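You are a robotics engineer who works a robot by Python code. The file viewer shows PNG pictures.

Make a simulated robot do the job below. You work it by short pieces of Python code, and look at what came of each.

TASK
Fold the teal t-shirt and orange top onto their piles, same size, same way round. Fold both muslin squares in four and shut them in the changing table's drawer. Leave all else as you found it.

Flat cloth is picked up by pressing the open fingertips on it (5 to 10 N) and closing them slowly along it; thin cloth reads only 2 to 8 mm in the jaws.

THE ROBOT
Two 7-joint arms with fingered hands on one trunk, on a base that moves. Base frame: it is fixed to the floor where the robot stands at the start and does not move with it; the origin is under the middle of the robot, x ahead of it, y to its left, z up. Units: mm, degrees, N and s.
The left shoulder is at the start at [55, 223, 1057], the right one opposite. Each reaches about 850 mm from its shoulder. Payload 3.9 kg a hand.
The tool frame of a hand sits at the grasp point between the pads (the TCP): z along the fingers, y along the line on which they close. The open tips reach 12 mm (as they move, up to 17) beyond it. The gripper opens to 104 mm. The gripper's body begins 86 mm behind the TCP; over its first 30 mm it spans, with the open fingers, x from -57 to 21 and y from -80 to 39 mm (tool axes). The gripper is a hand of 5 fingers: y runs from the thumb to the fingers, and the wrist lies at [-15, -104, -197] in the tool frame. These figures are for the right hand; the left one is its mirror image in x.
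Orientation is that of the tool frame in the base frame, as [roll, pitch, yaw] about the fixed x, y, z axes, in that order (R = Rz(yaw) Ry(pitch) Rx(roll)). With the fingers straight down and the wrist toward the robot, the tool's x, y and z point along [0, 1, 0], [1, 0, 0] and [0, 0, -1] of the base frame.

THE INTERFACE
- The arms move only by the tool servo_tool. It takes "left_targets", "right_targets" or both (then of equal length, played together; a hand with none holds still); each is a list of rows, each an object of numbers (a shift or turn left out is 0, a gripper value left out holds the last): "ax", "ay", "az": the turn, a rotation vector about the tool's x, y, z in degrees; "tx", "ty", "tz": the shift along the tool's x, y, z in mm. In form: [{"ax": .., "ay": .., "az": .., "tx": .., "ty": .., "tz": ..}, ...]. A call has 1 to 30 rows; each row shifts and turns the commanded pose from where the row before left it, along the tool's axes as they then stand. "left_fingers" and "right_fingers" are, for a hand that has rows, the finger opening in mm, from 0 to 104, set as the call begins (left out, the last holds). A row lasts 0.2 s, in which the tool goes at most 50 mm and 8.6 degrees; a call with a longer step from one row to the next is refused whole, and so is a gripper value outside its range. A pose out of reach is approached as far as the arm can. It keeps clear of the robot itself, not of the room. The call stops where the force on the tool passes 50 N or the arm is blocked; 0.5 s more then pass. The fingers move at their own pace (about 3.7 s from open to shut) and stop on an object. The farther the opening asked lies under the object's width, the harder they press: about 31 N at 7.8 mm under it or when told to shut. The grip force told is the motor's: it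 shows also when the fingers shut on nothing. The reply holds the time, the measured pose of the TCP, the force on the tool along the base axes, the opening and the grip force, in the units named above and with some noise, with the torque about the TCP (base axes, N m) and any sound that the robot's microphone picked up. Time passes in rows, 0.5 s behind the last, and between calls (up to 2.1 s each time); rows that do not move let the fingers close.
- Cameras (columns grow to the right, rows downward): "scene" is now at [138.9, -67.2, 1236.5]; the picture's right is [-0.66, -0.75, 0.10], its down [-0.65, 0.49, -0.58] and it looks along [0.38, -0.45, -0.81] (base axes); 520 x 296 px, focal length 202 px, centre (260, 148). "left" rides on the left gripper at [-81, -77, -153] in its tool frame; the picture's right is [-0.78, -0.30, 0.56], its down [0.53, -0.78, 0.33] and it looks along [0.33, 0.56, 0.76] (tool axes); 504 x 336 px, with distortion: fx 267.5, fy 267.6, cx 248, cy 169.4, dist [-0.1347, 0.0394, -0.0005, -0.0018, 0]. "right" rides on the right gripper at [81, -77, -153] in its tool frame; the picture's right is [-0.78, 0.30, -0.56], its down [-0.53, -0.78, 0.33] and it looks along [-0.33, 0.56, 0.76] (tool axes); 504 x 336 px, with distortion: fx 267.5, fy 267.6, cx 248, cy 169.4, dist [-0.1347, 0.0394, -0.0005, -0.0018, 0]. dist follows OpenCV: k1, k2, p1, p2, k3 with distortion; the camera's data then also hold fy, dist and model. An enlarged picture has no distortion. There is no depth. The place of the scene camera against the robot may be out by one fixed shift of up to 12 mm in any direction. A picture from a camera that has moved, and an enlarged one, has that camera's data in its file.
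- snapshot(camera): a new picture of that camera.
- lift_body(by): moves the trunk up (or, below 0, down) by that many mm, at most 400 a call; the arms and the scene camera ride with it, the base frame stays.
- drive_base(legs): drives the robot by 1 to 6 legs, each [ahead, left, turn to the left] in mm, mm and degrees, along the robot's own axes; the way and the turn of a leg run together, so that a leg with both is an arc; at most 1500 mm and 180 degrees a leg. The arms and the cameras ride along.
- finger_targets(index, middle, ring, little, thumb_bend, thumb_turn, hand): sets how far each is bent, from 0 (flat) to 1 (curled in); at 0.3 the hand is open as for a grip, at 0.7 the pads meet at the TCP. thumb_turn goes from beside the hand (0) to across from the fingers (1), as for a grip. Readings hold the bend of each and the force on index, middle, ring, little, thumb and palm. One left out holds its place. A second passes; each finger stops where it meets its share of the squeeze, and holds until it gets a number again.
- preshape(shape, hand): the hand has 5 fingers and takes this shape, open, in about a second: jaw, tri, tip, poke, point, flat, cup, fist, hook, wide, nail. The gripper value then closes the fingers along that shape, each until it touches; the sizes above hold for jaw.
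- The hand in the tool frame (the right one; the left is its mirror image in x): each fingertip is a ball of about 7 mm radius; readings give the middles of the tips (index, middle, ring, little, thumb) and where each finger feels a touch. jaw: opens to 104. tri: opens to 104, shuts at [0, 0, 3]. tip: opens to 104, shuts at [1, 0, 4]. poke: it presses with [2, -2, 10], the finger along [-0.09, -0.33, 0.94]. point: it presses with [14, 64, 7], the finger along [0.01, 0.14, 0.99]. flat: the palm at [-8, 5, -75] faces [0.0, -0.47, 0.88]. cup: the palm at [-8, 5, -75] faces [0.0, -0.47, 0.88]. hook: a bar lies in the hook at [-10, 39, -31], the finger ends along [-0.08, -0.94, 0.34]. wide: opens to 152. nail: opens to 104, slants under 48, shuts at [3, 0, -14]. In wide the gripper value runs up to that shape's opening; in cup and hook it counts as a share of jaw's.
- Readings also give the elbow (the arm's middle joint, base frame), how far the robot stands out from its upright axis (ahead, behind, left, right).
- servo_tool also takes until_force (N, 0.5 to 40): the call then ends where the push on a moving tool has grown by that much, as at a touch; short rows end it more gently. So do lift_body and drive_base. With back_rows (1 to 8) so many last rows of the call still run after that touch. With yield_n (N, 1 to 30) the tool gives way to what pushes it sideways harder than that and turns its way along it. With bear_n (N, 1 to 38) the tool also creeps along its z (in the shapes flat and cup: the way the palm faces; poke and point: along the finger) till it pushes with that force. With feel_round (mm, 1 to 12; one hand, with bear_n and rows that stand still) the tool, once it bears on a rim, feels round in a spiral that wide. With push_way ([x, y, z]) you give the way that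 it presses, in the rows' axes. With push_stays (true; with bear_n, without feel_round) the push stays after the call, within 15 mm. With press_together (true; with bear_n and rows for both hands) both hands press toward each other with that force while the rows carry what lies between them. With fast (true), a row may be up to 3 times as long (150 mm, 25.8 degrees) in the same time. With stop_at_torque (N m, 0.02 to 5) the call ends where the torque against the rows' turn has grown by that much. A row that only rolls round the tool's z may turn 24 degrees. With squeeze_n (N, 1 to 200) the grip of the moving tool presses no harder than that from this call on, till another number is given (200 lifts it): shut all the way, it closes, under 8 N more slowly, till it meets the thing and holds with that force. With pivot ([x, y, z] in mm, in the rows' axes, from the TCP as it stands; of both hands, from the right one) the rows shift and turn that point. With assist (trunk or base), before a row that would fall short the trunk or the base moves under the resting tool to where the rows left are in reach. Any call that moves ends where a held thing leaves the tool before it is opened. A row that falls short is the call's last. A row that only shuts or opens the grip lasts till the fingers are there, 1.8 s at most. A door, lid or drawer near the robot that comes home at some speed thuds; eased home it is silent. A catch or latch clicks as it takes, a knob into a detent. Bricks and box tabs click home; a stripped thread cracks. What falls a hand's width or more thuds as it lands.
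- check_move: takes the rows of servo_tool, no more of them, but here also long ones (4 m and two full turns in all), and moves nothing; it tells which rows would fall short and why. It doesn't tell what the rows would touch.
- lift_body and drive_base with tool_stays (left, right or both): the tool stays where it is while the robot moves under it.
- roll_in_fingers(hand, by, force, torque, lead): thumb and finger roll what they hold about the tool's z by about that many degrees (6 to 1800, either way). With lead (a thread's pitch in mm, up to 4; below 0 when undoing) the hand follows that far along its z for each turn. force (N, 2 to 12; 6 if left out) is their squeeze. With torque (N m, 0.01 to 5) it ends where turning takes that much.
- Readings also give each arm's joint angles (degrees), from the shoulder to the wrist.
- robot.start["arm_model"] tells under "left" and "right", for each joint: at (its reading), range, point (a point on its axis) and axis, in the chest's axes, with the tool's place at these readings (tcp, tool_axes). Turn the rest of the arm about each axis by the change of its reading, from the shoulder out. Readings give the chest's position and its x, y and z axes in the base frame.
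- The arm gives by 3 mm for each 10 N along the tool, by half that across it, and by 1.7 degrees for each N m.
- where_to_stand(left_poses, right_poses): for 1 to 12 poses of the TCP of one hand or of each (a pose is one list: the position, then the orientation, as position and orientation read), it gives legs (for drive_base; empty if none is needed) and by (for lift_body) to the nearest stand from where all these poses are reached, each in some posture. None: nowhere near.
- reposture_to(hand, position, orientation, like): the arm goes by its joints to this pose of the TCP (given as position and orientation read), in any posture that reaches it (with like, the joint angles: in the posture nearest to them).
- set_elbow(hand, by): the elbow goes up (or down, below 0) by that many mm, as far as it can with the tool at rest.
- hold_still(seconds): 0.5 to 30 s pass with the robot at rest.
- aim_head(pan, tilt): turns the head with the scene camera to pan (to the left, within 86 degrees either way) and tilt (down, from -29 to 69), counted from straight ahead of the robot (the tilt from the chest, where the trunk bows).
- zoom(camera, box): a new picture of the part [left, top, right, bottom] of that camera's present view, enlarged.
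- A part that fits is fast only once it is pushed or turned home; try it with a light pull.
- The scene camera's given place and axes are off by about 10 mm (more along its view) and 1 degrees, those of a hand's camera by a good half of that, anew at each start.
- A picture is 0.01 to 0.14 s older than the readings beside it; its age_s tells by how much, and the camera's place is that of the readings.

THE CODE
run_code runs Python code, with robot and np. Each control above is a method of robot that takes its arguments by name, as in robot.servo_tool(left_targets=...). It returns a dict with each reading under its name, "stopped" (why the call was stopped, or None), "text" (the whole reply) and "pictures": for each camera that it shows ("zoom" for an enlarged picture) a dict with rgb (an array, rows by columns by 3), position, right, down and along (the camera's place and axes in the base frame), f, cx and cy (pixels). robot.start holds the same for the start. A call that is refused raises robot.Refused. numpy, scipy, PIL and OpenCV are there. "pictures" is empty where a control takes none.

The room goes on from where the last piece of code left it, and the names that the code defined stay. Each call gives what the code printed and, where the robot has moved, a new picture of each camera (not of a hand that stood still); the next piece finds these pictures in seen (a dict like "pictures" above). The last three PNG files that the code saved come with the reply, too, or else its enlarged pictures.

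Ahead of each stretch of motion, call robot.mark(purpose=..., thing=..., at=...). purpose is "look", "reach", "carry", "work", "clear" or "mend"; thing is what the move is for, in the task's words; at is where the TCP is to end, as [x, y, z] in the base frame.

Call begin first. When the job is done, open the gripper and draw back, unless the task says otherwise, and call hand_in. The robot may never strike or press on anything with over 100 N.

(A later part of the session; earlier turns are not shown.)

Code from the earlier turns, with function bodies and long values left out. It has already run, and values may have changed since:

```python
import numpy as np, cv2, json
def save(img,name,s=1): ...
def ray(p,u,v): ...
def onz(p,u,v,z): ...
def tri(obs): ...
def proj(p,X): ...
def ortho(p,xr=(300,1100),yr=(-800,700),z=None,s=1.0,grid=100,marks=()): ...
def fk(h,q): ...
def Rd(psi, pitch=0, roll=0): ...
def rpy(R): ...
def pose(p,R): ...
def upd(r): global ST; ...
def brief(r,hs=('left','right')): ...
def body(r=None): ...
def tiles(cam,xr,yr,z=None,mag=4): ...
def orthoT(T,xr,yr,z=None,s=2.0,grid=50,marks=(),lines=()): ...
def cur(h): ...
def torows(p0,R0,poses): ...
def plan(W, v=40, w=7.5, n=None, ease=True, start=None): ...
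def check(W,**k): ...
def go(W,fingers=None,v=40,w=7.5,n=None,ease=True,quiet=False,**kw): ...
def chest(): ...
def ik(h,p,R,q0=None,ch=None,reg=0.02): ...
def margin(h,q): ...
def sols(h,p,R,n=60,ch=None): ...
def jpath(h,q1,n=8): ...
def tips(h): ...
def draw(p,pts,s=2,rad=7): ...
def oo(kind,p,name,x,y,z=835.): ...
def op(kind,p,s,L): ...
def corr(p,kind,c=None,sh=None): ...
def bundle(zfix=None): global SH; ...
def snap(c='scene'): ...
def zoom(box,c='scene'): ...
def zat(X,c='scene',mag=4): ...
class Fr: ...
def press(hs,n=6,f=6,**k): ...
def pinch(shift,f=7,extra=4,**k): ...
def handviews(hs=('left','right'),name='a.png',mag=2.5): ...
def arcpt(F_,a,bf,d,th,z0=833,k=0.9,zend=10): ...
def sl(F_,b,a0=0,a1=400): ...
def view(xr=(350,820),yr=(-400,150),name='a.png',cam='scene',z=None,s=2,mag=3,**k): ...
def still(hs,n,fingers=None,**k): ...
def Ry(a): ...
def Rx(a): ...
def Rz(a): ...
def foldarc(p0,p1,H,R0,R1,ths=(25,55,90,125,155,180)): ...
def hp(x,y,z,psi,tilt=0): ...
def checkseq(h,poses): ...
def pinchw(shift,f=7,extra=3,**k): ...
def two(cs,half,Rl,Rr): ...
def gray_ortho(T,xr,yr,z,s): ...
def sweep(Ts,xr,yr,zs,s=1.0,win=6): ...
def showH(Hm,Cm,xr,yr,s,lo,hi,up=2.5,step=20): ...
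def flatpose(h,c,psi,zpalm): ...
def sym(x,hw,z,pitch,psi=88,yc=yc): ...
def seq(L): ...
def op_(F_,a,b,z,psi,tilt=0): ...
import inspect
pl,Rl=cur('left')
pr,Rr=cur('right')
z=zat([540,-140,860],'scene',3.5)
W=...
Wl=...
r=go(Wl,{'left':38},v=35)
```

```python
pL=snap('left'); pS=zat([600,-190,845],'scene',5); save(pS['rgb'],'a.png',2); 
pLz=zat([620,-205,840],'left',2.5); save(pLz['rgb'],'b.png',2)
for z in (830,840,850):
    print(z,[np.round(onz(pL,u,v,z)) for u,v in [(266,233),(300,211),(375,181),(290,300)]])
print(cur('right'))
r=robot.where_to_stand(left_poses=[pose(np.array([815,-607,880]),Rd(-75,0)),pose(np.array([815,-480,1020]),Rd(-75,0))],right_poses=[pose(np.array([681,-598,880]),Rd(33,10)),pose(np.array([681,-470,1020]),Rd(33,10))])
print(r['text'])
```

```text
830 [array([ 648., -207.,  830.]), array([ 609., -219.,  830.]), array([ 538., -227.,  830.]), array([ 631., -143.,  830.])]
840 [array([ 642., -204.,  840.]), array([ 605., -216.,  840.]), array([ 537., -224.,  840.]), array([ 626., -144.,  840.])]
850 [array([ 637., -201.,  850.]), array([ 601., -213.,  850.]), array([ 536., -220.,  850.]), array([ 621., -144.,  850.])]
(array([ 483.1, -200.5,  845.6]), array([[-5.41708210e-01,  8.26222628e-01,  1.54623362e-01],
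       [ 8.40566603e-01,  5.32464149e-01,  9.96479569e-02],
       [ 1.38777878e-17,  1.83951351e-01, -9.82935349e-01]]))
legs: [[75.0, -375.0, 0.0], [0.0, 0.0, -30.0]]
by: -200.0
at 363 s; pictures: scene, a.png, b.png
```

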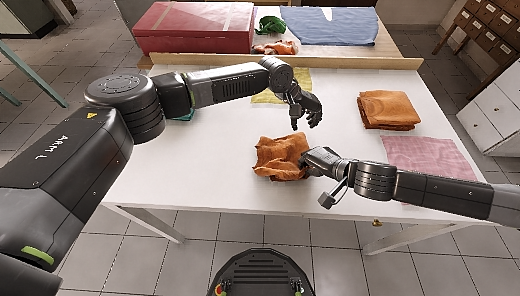

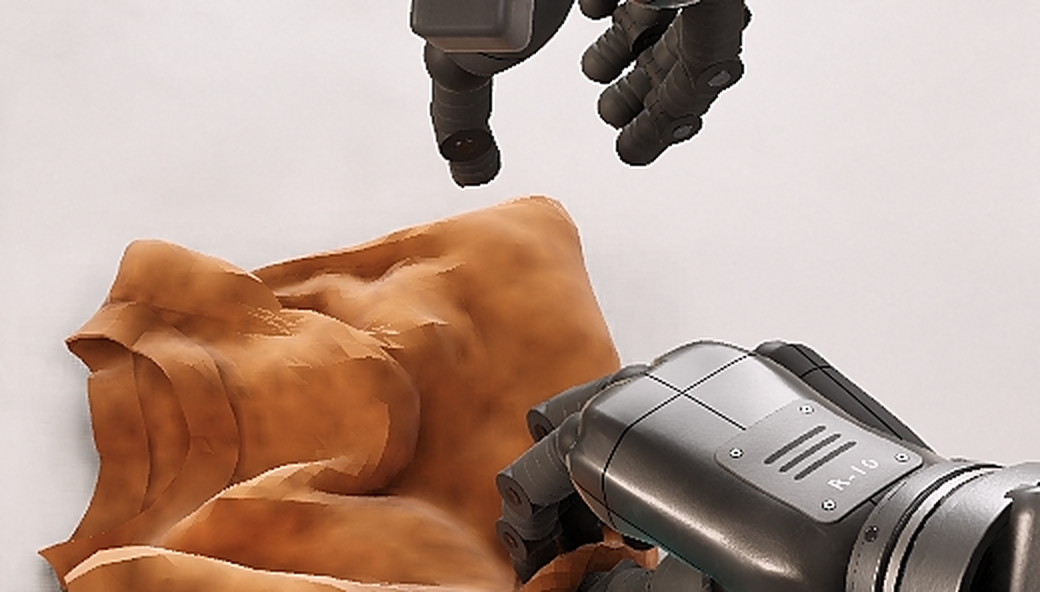

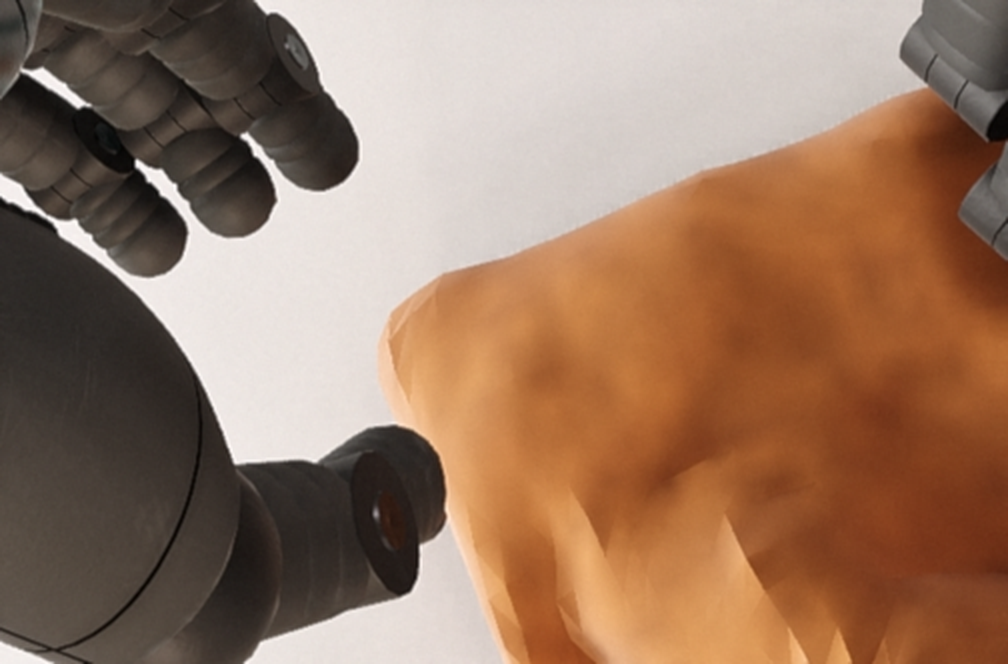

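```python
Wl={'left':[(np.array([613,-199,870]),Rd(-77,-3)),(np.array([612,-200,844]),Rd(-78,-7))]}
r=check(Wl,v=25); print(r['text'][:200])
if 'every row' in r['text']:
    r=go(Wl,v=25)
    r=press(['left'],n=7,f=9)
    handviews(['left','right'],'b.png',1.5)
    z=zat([590,-180,860],'scene',4); save(z['rgb'],'a.png',2)
```

```text
3 rows: every row is in reach
left fingertips at the last pose, as now bent (base frame): [[612.0, -226.0, 837.0], [628.0, -222.0, 837.0], [645.0, -220.0, 840.0], [660.0, -220.0, 854.0], [607.0, -173.0, 844.0]]
every row is in reach
left fingertips at the last pose, as now bent (base frame): [[612.0, -226.0, 837.0], [628.0, -222.0, 837.0], [645.0, -220.0, 840.0], [660.0, -220.0, 854.0], [607.0, -173.0, 844.0
t=366.7 stop=None
 l p=[612.7, -199.9, 843.8] o=[-173.0, 0.0, 12.1] F=[-0.4, -0.2, 1.8] open=37.5 gf=0.0 q=[74, -6, -95, 49, 93, -49, -28] el=[433.0, 118.0, 1125.0]
 left joints allow a turn about the tool's z of: [20.0, -100.0]
t=368.3 stop=None
 l p=[611.9, -199.8, 839.0] o=[-172.9, -0.1, 12.1] F=[0.0, -0.8, 8.7] open=37.5 gf=0.0 q=[74, -6, -95, 49, 93, -49, -28] el=[431.0, 117.0, 1122.0]
 left_mean force: [0.07, -0.36, 4.92]
 right_mean force: [0.32, -0.94, 2.14]
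 left joints allow a turn about the tool's z of: [20.0, -90.0]
   left [0.0, 0.1, 0.0, 0.0, 0.1, 0.0] [[-5.5, 26.7, 4.7], [11.1, 26.1, 4.1], [27.9, 26.8, 1.0], [42.5, 27.3, -13.3], [-0.1, -27.8, 2.4]]
at 369 s; pictures: scene, left, b.png, a.png
```

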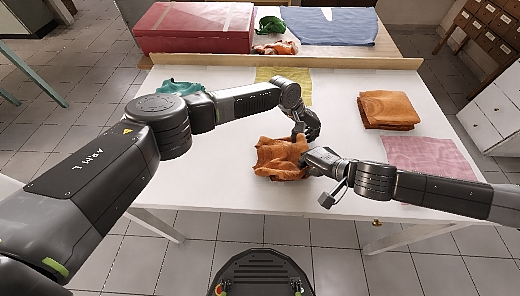

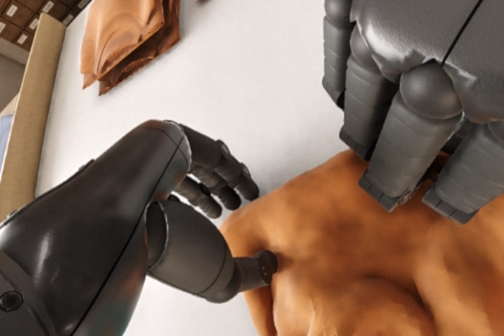

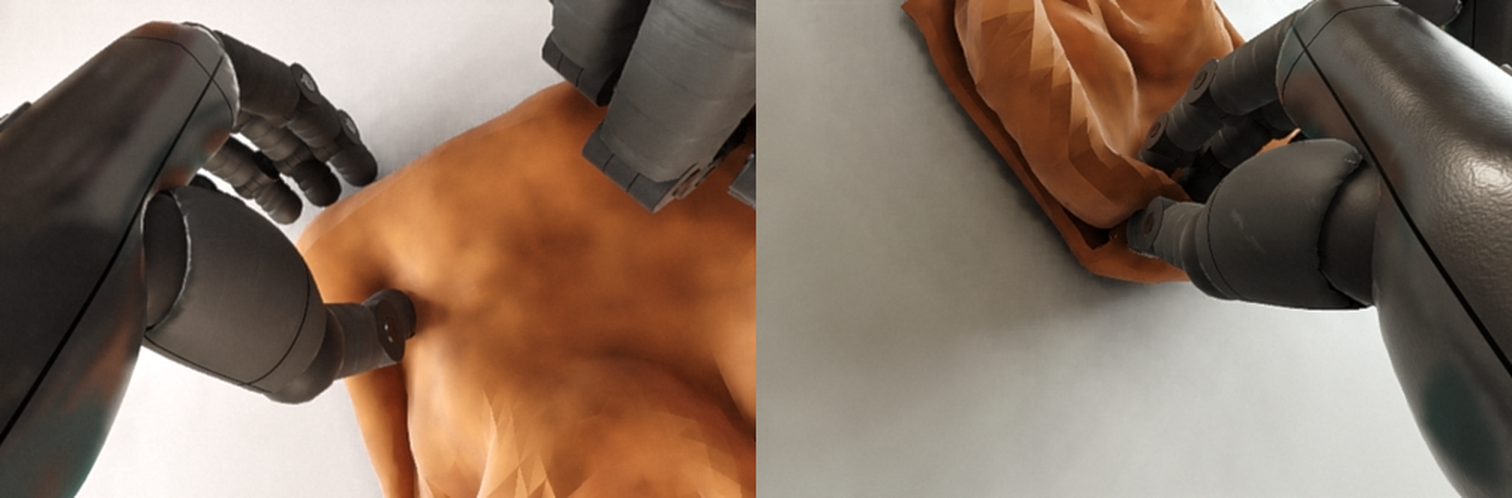

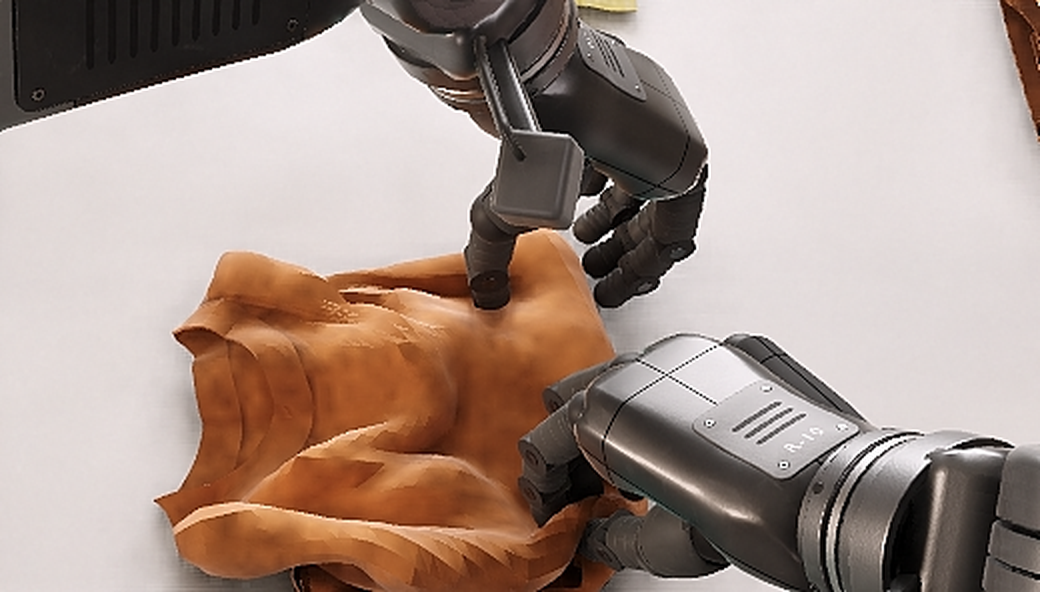

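```python
r=pinchw({'left':[0,5]},f=9)
pl,Rl=cur('left'); pr,Rr=cur('right')
robot.mark(purpose='carry',thing='orange top',at=[748,-602,885])
W={'left':[(pl+[1,3,22],Rl),(np.array([617,-185,915]),Rd(-78,-3))],'right':[(pr+[-1,3,20],Rr),(np.array([481,-188,918]),Rd(38,8))]}
r=check(W,v=16); print(r['text'][:100])
r=go(W,v=16)
handviews(['left','right'],'b.png',1.5)
z=zat([550,-150,880],'scene',3.5); save(z['rgb'],'a.png',2)
```

```text
t=374.9 stop=None
 l p=[612.1, -195.5, 839.4] o=[-173.1, -0.1, 12.0] F=[1.0, -1.4, 8.5] open=0.0 gf=31.4 q=[74, -5, -95, 50, 92, -49, -28] el=[432.0, 123.0, 1122.0]
 left_mean force: [0.79, -1.4, 8.47]
 right_mean force: [0.47, -0.73, 2.16]
 left joints allow a turn about the tool's z of: [20.0, -100.0]
   left [0.0, 0.0, 0.0, 0.0, 0.0, 0.0] [[-5.5, 2.1, 4.7], [12.1, -1.7, 3.9], [27.5, -0.5, 0.1], [43.1, 2.7, -12.2], [0.9, -20.3, 3.3]]
6 rows: every row is in reach
left fingertips at the last pose, as now bent (base frame): [[611.0, -186.0, 907.0], [628.0, -179.0, 907.0], [644.0, -177.0, 911.0], [659.0, -177.0, 923.0], [613.0, -163.0, 909.0]]
right fingertips at the last pose, as now bent (base frame): [[494.0, -170.0, 917.0], [505.0, -184.0, 917.0], [508.0, -202.0, 919.0], [517.0, -214.0, 932.0], [484.0, -187.0, 916.0]]
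every row is in reach
left fingertips at the last pose, as now bent (base frame): [[611.0, -186.0, 9
t=377.5 stop=None
 l p=[616.4, -183.2, 910.8] o=[-177.3, -0.2, 12.1] F=[-1.0, -0.2, -0.3] open=0.0 gf=31.2 q=[79, 3, -92, 62, 93, -50, -23] el=[444.0, 165.0, 1155.0]
 r p=[481.6, -186.9, 917.7] o=[172.1, -0.1, 127.7] F=[0.9, -1.1, -0.8] open=7.2 gf=30.7 q=[61, 62, -84, 133, 35, -49, 46] el=[272.0, -556.0, 1137.0]
 left joints allow a turn about the tool's z of: [30.0, -120.0]
 right joints allow a turn about the tool's z of: [70.0, -220.0]
at 377 s; pictures: scene, right, left, b.png, a.png
```

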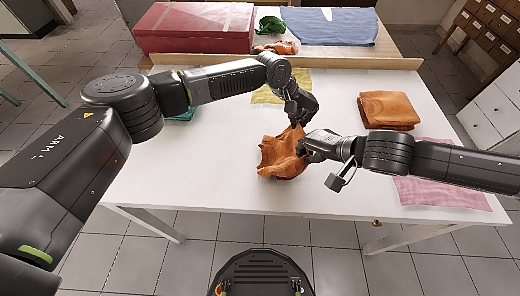

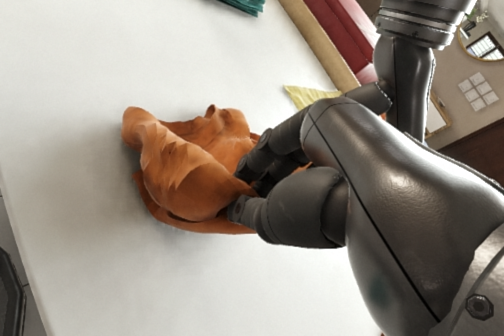

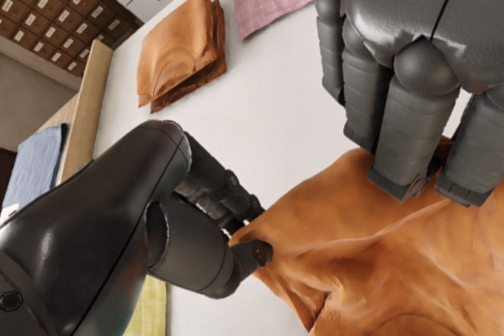

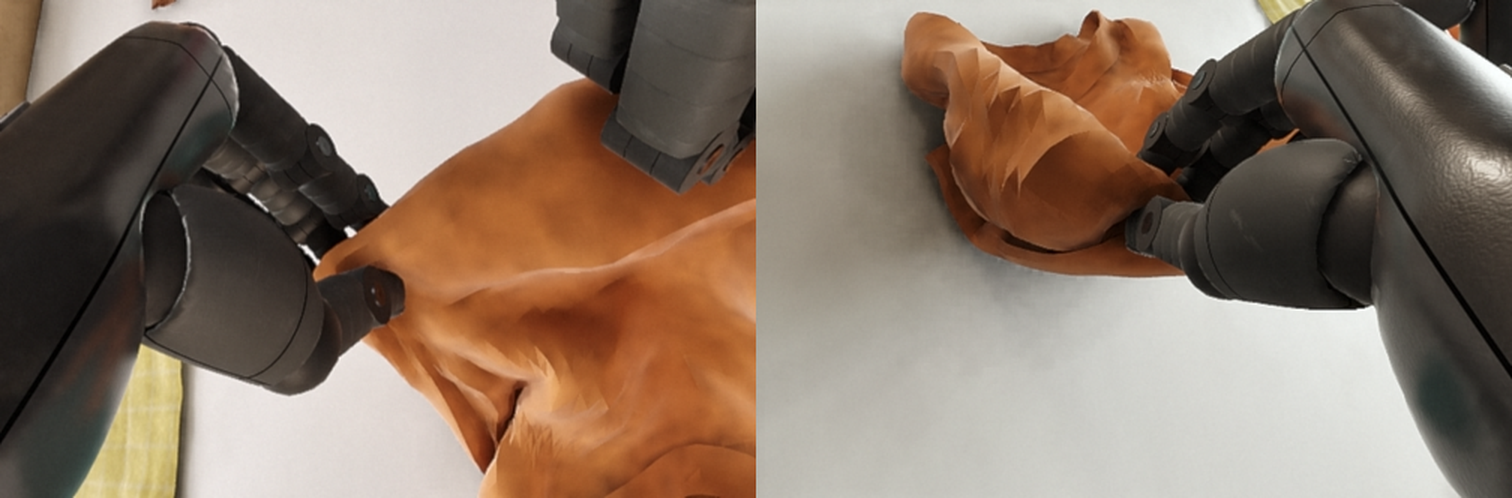

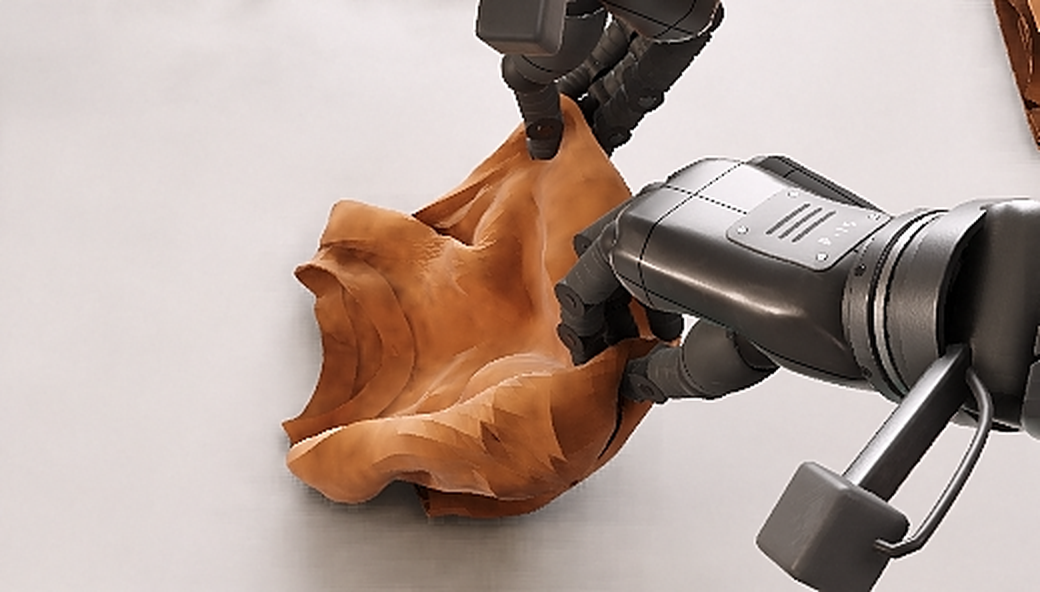

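```python
W={'left':[(np.array([628,-165,990]),Rd(-75,0)),(np.array([645,-150,1045]),Rd(-72,3))],'right':[(np.array([492,-168,993]),Rd(42,8)),(np.array([508,-152,1047]),Rd(45,8))]}
r=check(W,v=22); print(r['text'][:100])
r=go(W,v=22)
handviews(['left','right'],'b.png',1.5)
z=zat([570,-130,960],'scene',3); save(z['rgb'],'a.png',2)
```

```text
8 rows: every row is in reach
left fingertips at the last pose, as now bent (base frame): [[640.0, -154.0, 1041.0], [656.0, -146.0, 1041.0], [672.0, -142.0, 1045.0], [686.0, -138.0, 1057.0], [639.0, -132.0, 1041.0]]
right fingertips at the last pose, as now bent (base frame): [[517.0, -133.0, 1046.0], [530.0, -146.0, 1046.0], [535.0, -163.0, 1049.0], [546.0, -174.0, 1061.0], [509.0, -151.0, 1045.0]]
every row is in reach
left fingertips at the last pose, as now bent (base frame): [[640.0, -154.0, 1
t=379.7 stop=None
 l p=[645.7, -150.4, 1045.0] o=[177.2, 0.2, 17.9] F=[-1.5, -0.1, -0.5] open=0.0 gf=30.4 q=[90, 11, -85, 69, 98, -56, -17] el=[448.0, 211.0, 1216.0]
 r p=[507.5, -151.9, 1048.0] o=[171.9, -0.1, 135.2] F=[1.3, -1.2, -0.4] open=7.2 gf=31.6 q=[82, 56, -78, 130, 66, -58, 34] el=[320.0, -536.0, 1193.0]
 left joints allow a turn about the tool's z of: [50.0, -130.0]
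 right joints allow a turn about the tool's z of: [120.0, -210.0]
at 380 s; pictures: scene, right, left, b.png, a.png
```

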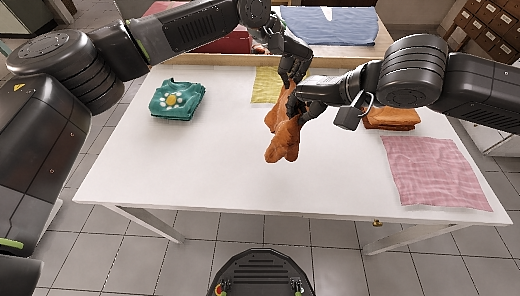

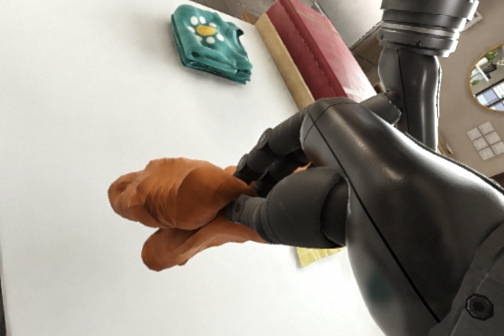

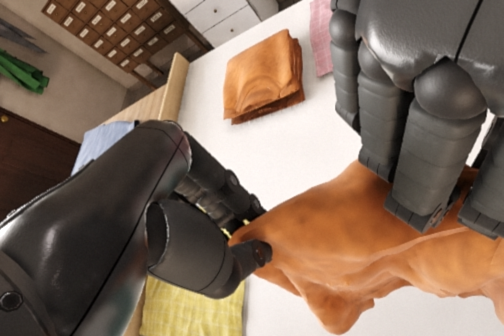

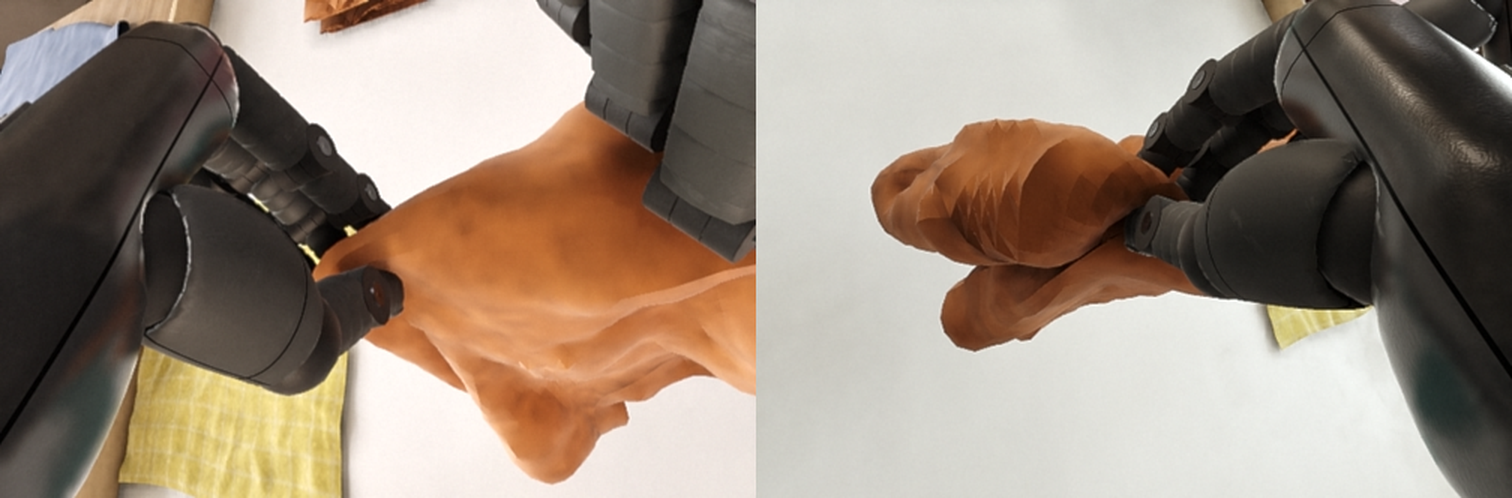

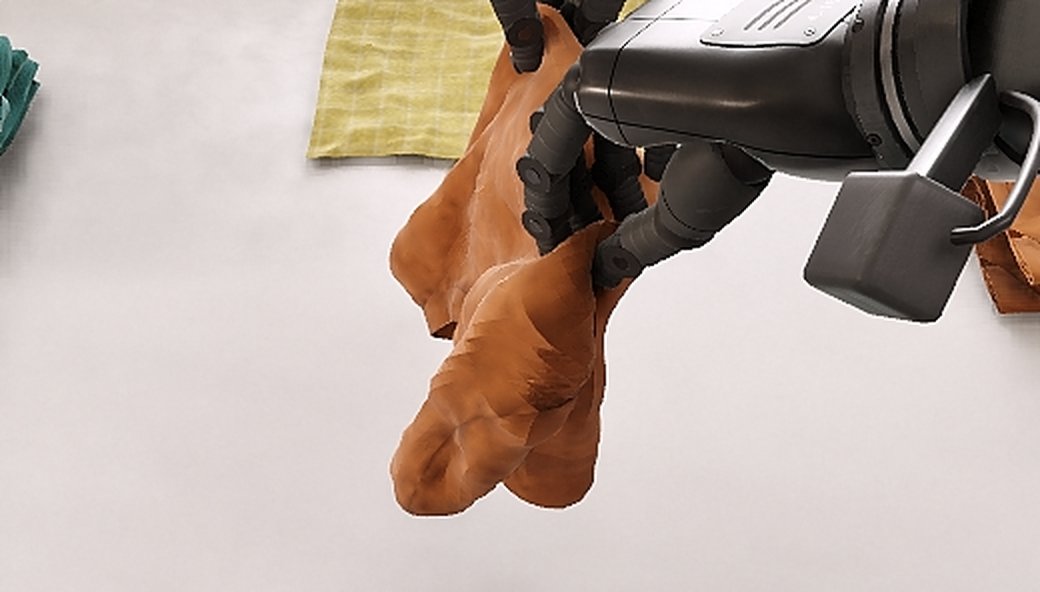

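```python
pS=zat([570,-130,960],'scene',3); pR=snap('right'); pL=snap('left')
print(tri([(pS,215,250),(pR,115,196)]))
print(tri([(pS,277,247),(pR,152,260)]))
print(tri([(pS,200,130),(pL,340,326)]))
print(tri([(pS,217,166),(pL,372,300)]))
view((620,880),(-680,-390),name='a.png',cam='left',z=865,s=2.5,mag=3)
pz=zat([748,-532,865],'left',4); save(pz['rgb'],'b.png',2)
```

```text
(array([472.4, -86.1, 936.4]), [0.8, 0.8])
(array([ 505.4, -149.4,  886.3]), [1.0, 1.0])
(array([631.3, -76.1, 917.9]), [0.8, 0.8])
(array([603.8, -95.8, 891.5]), [2.6, 2.6])
at 382 s; pictures: a.png, b.png
```

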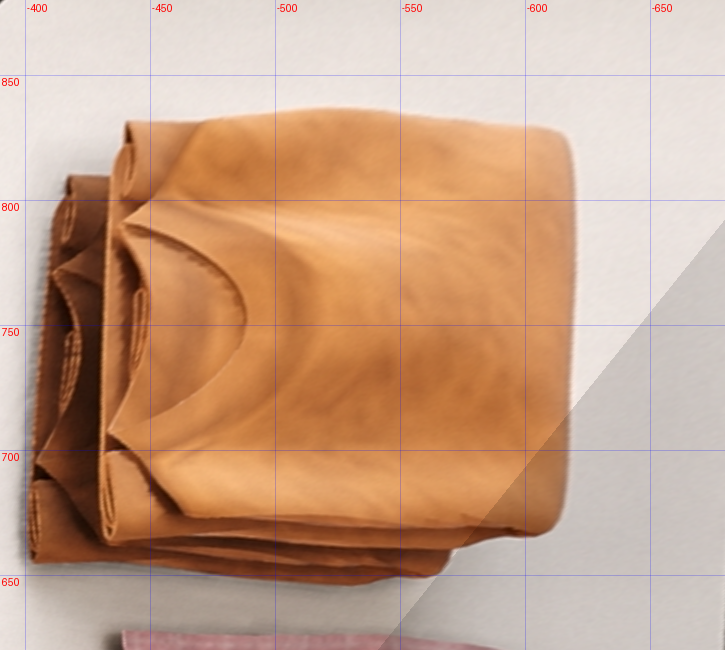

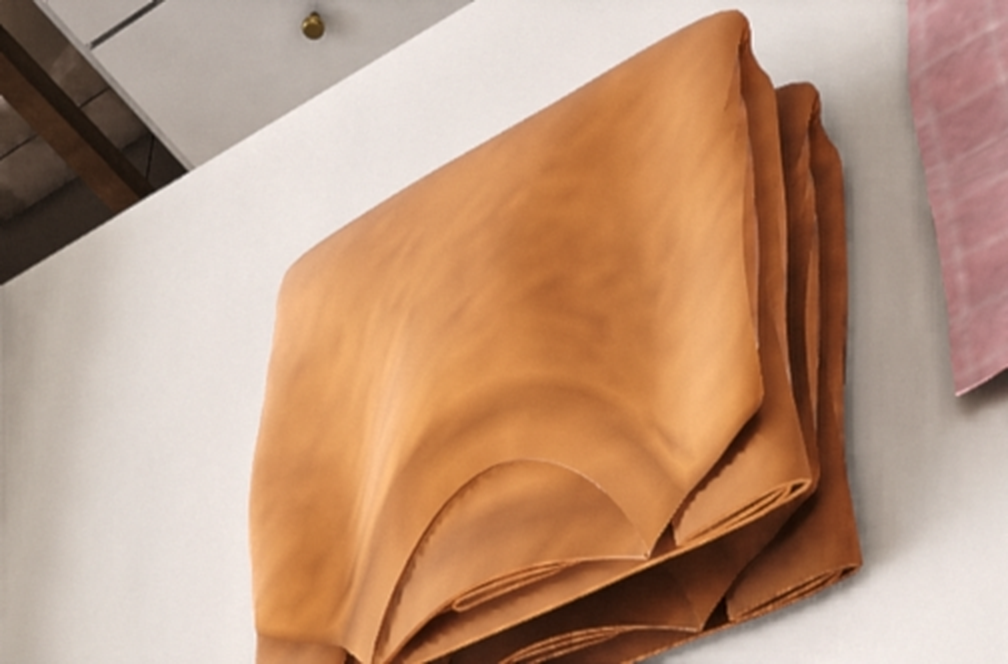

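```python
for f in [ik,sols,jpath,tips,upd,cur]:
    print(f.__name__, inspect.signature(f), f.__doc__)
robot.mark(purpose='carry',thing='orange top',at=[745,-602,888])
r=robot.drive_base(legs=[[45,-255,0]]); upd(r); brief(r); body(r)
```

```text
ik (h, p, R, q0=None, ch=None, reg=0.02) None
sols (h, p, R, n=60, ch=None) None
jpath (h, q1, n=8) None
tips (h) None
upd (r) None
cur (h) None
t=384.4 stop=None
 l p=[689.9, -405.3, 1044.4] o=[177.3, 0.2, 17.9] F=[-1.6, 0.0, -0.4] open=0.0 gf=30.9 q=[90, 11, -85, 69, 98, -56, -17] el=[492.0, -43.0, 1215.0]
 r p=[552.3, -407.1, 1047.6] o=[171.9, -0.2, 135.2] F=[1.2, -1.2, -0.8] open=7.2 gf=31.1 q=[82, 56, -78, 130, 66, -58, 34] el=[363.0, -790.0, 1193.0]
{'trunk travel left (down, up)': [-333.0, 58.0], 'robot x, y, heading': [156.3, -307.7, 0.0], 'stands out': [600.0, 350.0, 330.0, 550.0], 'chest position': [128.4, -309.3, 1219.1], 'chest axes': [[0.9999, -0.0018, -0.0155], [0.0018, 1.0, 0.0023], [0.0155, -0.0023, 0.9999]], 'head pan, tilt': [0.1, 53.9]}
at 384 s; pictures: scene, right, left
```

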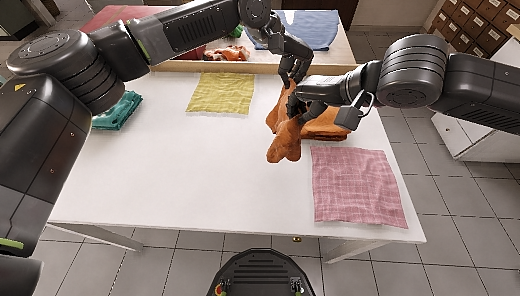

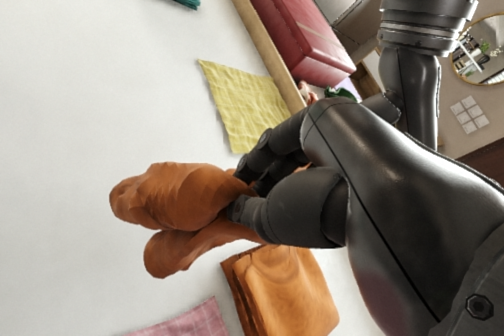

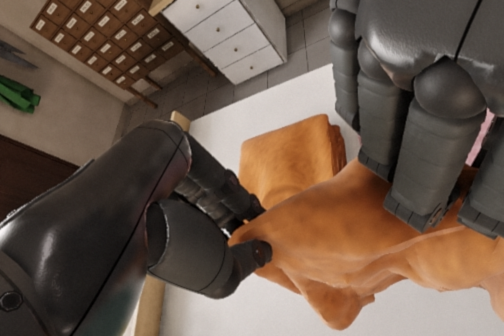

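```python
import dis
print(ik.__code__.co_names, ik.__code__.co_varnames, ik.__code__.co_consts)
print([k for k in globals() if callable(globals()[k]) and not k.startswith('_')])
print(ik('left',*cur('left')))
am=robot.start['arm_model']
print({h:[j['range'] for j in am[h]['joints']] if 'joints' in am[h] else am[h].keys() for h in ('left','right')})
```

```text
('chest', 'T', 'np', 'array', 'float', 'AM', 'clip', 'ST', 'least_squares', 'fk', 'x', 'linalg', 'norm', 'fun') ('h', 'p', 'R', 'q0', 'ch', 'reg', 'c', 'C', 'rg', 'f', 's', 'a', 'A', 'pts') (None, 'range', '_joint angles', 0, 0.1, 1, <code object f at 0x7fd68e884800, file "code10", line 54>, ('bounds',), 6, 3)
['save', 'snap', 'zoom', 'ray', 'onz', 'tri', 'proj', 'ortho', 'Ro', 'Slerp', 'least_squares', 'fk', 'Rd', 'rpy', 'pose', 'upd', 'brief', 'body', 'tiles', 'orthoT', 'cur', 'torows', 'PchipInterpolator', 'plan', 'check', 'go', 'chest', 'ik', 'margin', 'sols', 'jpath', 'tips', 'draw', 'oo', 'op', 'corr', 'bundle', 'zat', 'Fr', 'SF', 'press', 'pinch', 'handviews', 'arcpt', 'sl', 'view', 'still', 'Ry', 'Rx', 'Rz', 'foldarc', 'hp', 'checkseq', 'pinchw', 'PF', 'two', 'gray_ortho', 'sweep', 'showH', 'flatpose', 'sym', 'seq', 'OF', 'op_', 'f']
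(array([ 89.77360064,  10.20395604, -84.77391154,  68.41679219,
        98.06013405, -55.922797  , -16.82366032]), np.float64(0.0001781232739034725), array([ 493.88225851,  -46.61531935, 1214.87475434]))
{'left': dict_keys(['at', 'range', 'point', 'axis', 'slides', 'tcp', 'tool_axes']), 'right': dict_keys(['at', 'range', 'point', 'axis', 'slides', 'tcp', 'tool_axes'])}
at 384 s; pictures: none, as the robot has not moved
```

```python
print(am['left']['range'], am['right']['range'])
c,C=chest(); print(c,C)
def chat(x,y,hd,z=None):
    R=Rz(hd); return (np.array([x,y,0])+R@np.array([-25,0,0])+[0,0,z or c[2]], R@C)
ch=chat(152,-443,-30)
for h,seq_ in (('left',[cur('left'),(np.array([812,-435,1028]),Rd(-72,3)),(np.array([812,-520,970]),Rd(-72,3)),(np.array([812,-605,888]),Rd(-72,3))]),('right',[cur('right'),(np.array([677,-433,1028]),Rd(42,8)),(np.array([677,-520,970]),Rd(38,8)),(np.array([677,-602,890]),Rd(33,8))])):
    q=None
    for p,R in seq_:
        q,e,el=ik(h,p,R,q0=q,ch=ch); print(h,np.round(q),round(e,2),np.round(el))
```

```text
[[-66.0, 170.0], [-23.0, 147.0], [-147.0, 147.0], [2.0, 144.0], [-164.0, 164.0], [-115.0, 115.0], [-172.0, 172.0]] [[-66.0, 170.0], [-23.0, 147.0], [-147.0, 147.0], [2.0, 144.0], [-164.0, 164.0], [-115.0, 115.0], [-172.0, 172.0]]
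[ 128.4 -309.3 1219.1] [[ 0.9999  0.0018  0.0155]
 [-0.0018  1.     -0.0023]
 [-0.0155  0.0023  0.9999]]
left [ 89.  77. -84. 110.  98. -54. -11.] 0.01 [ 517.  -31. 1218.]
left [ 86.  59. -82.  77. 105. -57. -30.] 0.01 [ 572. -112. 1206.]
left [ 82.  47. -85.  70. 101. -49. -25.] 0.0 [ 594. -177. 1183.]
left [ 75.  30. -86.  53. 100. -42. -29.] 0.01 [ 596. -268. 1141.]
right [ 85.  -1. -83. 100.  65. -57.  29.] 0.01 [ 347. -785. 1190.]
right [ 83. -10. -80.  67.  75. -52.   5.] 0.01 [ 365. -733. 1176.]
right [ 77.   1. -82.  71.  73. -48.   2.] 0.0 [ 336. -788. 1142.]
right [ 70.   8. -84.  68.  73. -40.  -5.] 0.0 [ 304. -818. 1103.]
at 384 s; pictures: none, as the robot has not moved
```

```python
r=robot.drive_base(legs=[[30,-130,-28]],tool_stays='both'); upd(r); brief(r); body(r)
```

```text
t=391.1 stop=None
 l p=[691.5, -402.6, 1044.2] o=[177.0, 0.2, 17.7] F=[-1.5, -0.3, -0.3] open=0.0 gf=30.9 q=[87, 73, -82, 108, 97, -55, -11] el=[514.0, -31.0, 1215.0]
 r p=[554.0, -404.5, 1047.3] o=[172.1, -0.1, 135.0] F=[0.5, -0.7, -0.5] open=7.2 gf=30.9 q=[85, 1, -82, 101, 64, -58, 30] el=[350.0, -785.0, 1187.0]
{'trunk travel left (down, up)': [-334.0, 57.0], 'robot x, y, heading': [148.1, -438.1, -28.1], 'stands out': [520.0, 340.0, 600.0, 280.0], 'chest position': [130.1, -423.5, 1220.1], 'chest axes': [[0.8809, -0.473, -0.0142], [0.473, 0.881, -0.0028], [0.0138, -0.0043, 0.9999]], 'head pan, tilt': [0.1, 53.9]}
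at 391 s; pictures: scene
```

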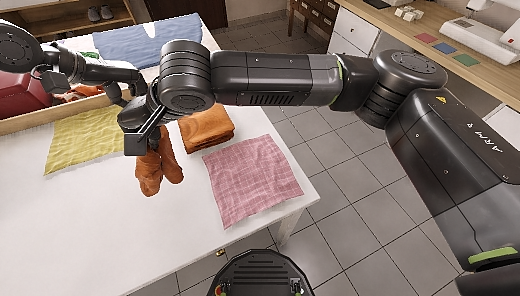

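```python
view((620,880),(-680,-390),name='a.png',cam='scene',z=865,s=2.5,mag=5)
view((620,880),(-680,-390),name='b.png',cam='left',z=865,s=2.5,mag=3)
view((620,880),(-680,-390),name='c.png',cam='right',z=865,s=2.5,mag=3)
```

```text
at 393 s; pictures: a.png, b.png, c.png
```

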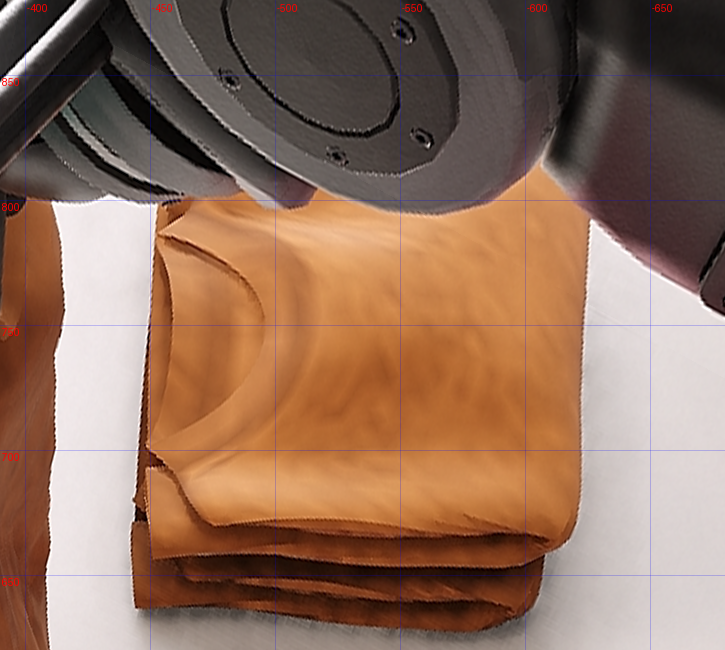

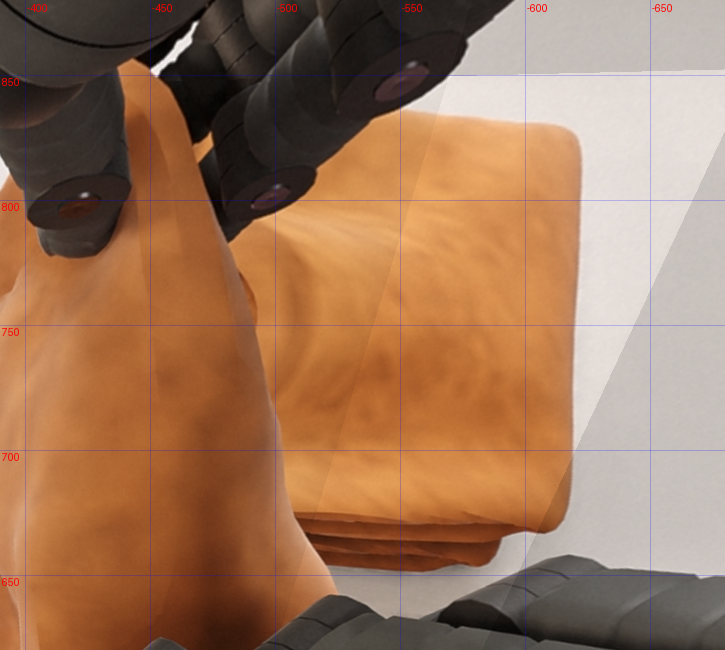

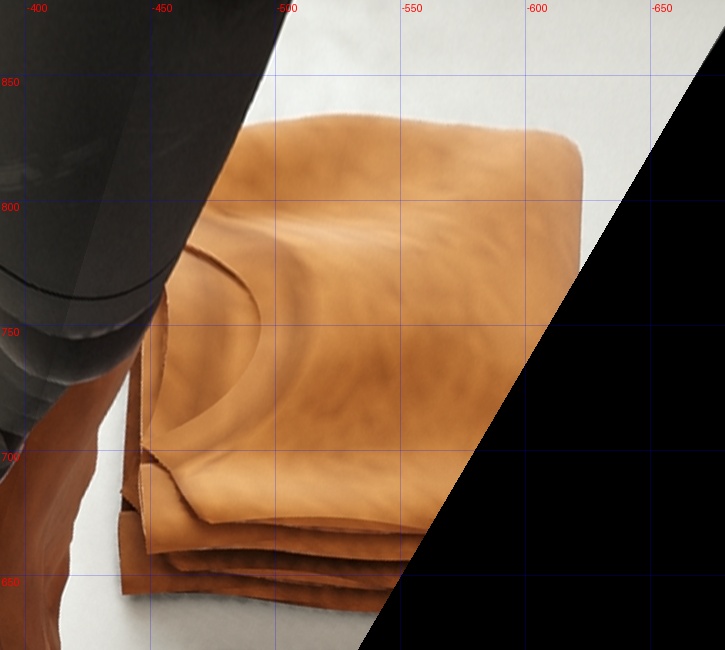

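```python
def LR(y,z,psl=-74,psr=40,dx=0):
    return (np.array([815+dx,y-4,z]),Rd(psl,2)),(np.array([679+dx,y+2,z+2]),Rd(psr,8))
pts=[LR(-415,1042,-72,45,-50),LR(-438,1030,-73,44,-3),LR(-462,1010,-74,43),LR(-495,984,-74,42),LR(-530,957,-75,40)]
W={'left':[p[0] for p in pts],'right':[p[1] for p in pts]}
r=check(W,v=20); print(r['text'][:100])
if 'every row' in r['text']:
    r=go(W,v=20)
    handviews(['left','right'],'b.png',1.5)
    z=zat([750,-500,900],'scene',4); save(z['rgb'],'a.png',2)
```

```text
15 rows: every row is in reach
left fingertips at the last pose, as now bent (base frame): [[808.0, -540.0, 954.0], [825.0, -532.0, 954.0], [840.0, -529.0, 958.0], [855.0, -527.0, 970.0], [810.0, -518.0, 955.0]]
right fingertips at the last pose, as now bent (base frame): [[689.0, -512.0, 958.0], [701.0, -526.0, 958.0], [705.0, -544.0, 961.0], [715.0, -555.0, 973.0], [680.0, -529.0, 957.0]]
every row is in reach
left fingertips at the last pose, as now bent (base frame): [[808.0, -540.0, 9
t=397.8 stop=None
 l p=[813.2, -536.5, 958.5] o=[177.9, -0.1, 14.9] F=[-0.9, 0.1, -0.3] open=0.0 gf=31.2 q=[80, 39, -82, 62, 101, -52, -31] el=[590.0, -203.0, 1172.0]
 r p=[677.4, -530.9, 958.9] o=[172.1, 0.1, 129.9] F=[0.2, -0.6, -0.3] open=7.2 gf=31.1 q=[80, 5, -88, 72, 80, -43, -1] el=[337.0, -802.0, 1158.0]
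 left joints allow a turn about the tool's z of: [30.0, -150.0]
 right joints allow a turn about the tool's z of: [110.0, -50.0]
at 398 s; pictures: scene, right, left, b.png, a.png
```

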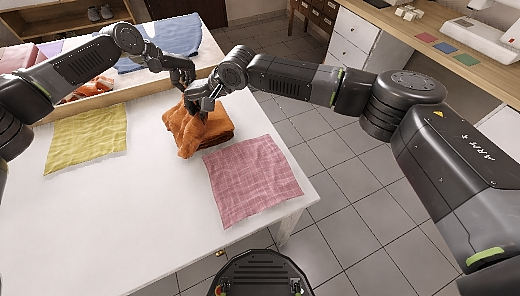

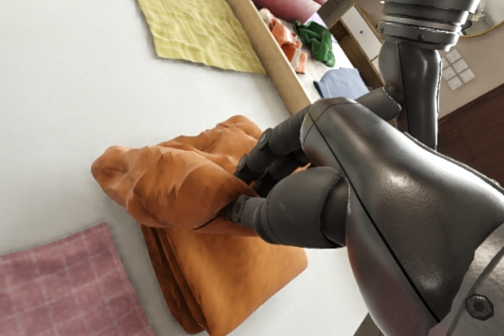

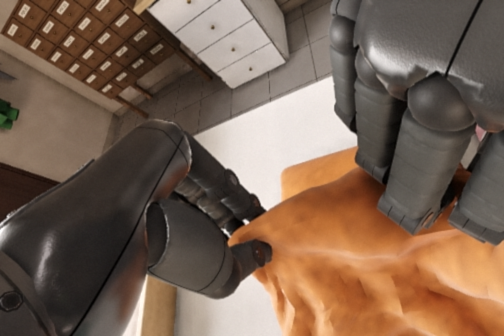

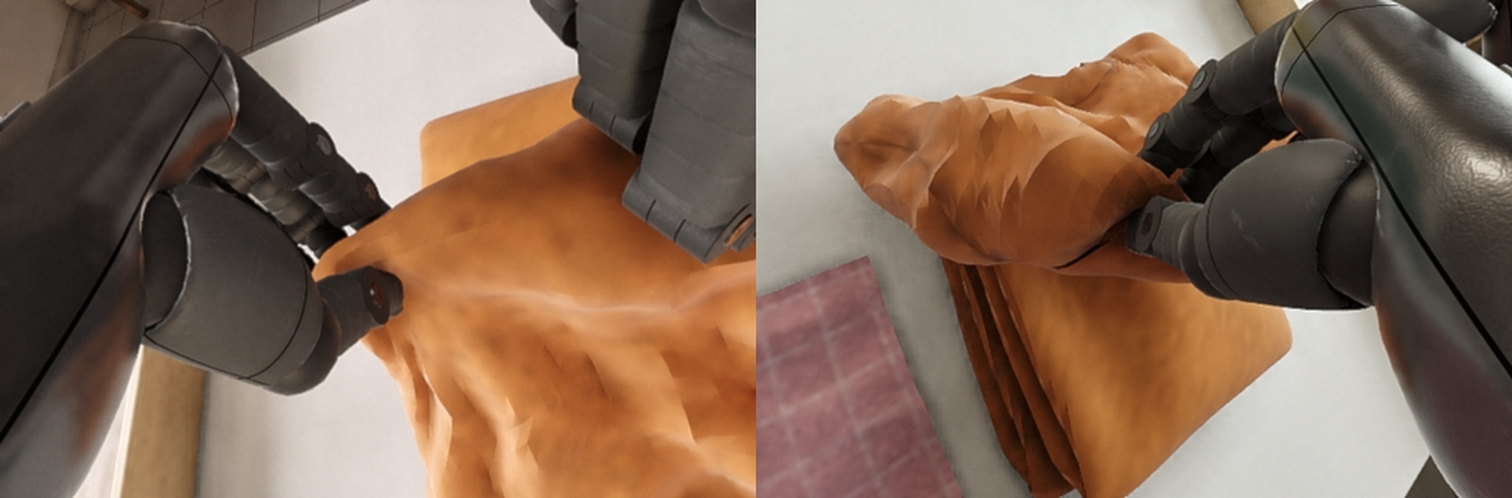

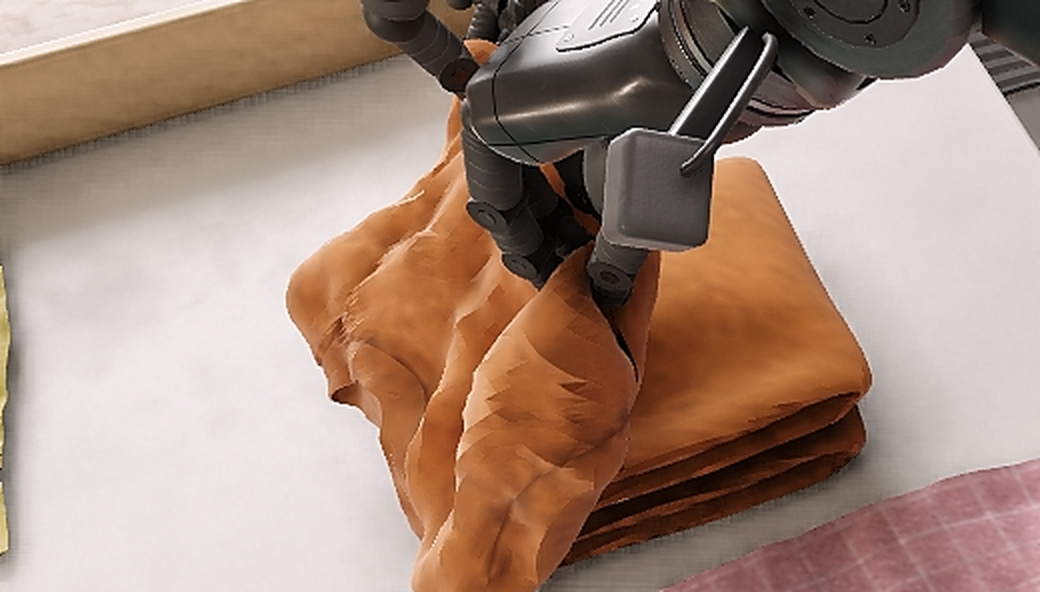

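```python
pS=zat([720,-480,900],'scene',3.5); pR=snap('right')
save(pS['rgb'],'a.png',2)
pRz=zoom([60,90,320,263],'right'); save(pRz['rgb'],'b.png',2)
print(pRz['rgb'].shape)
```

```text
(332, 504, 3)
at 398 s; pictures: a.png, b.png
```

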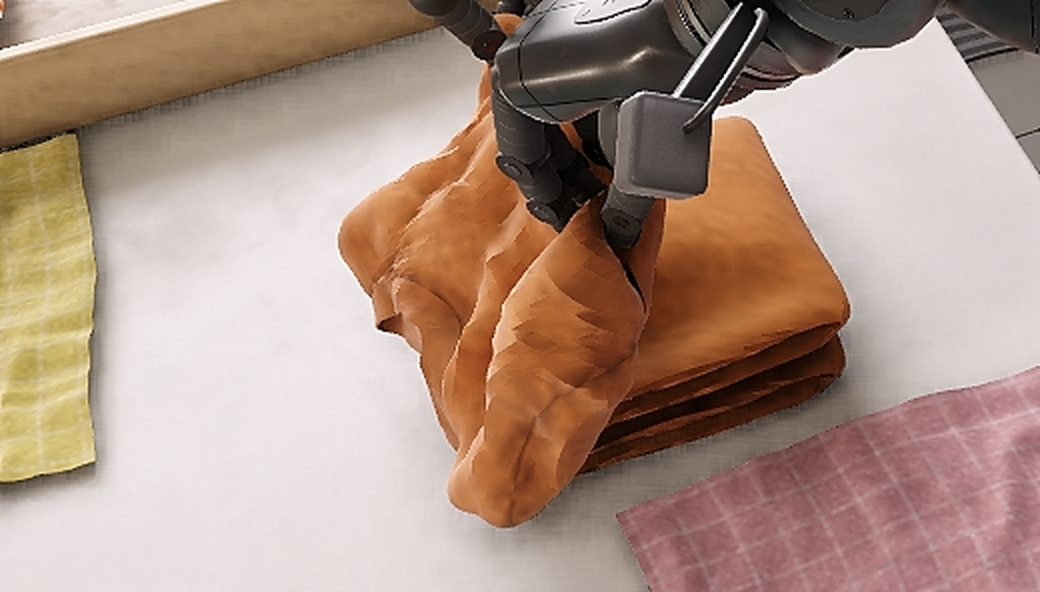

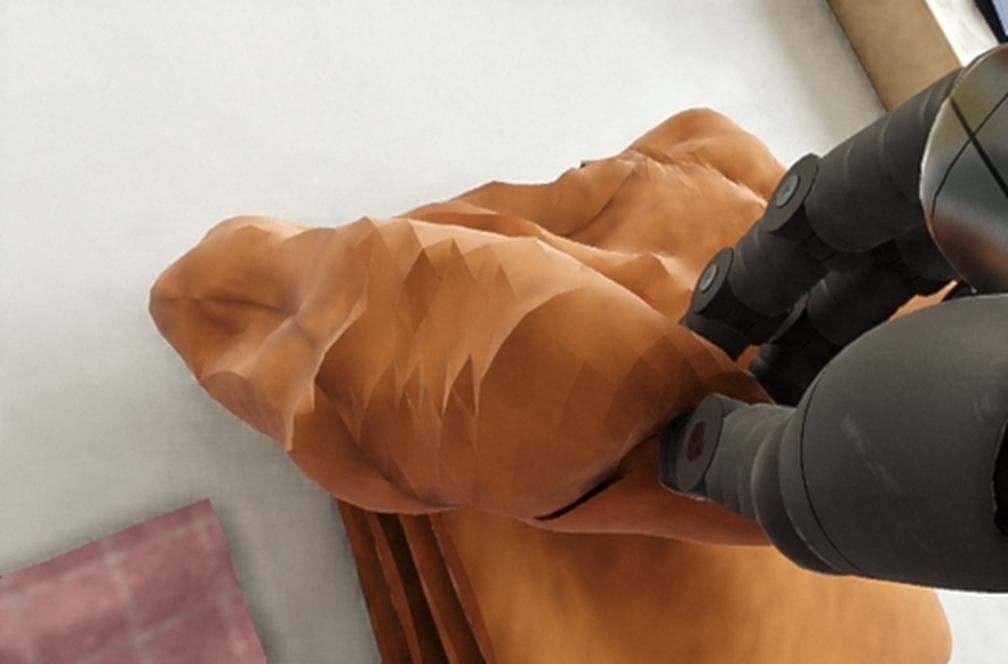

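```python
print('near sh',tri([(pS,256,262),(pRz,77,152)]))
print('near sh2',tri([(pS,228,243),(pRz,118,110)]))
print('far sh',tri([(pS,172,117),(pRz,348,56)]))
print('collar',tri([(pS,190,162),(pRz,292,81)]))
print('belly',tri([(pS,312,185),(pRz,215,255)]))
```

```text
near sh (array([ 633.6, -436.6,  856.7]), [0.3, 0.3])
near sh2 (array([ 655.9, -422.1,  867.4]), [0.9, 0.9])
far sh (array([ 816.8, -414.6,  883.1]), [0.9, 0.9])
collar (array([ 785.3, -411.7,  850.4]), [0.2, 0.2])
belly (array([ 657.5, -510.4,  896.1]), [2.5, 2.5])
at 398 s; pictures: none, as the robot has not moved
```

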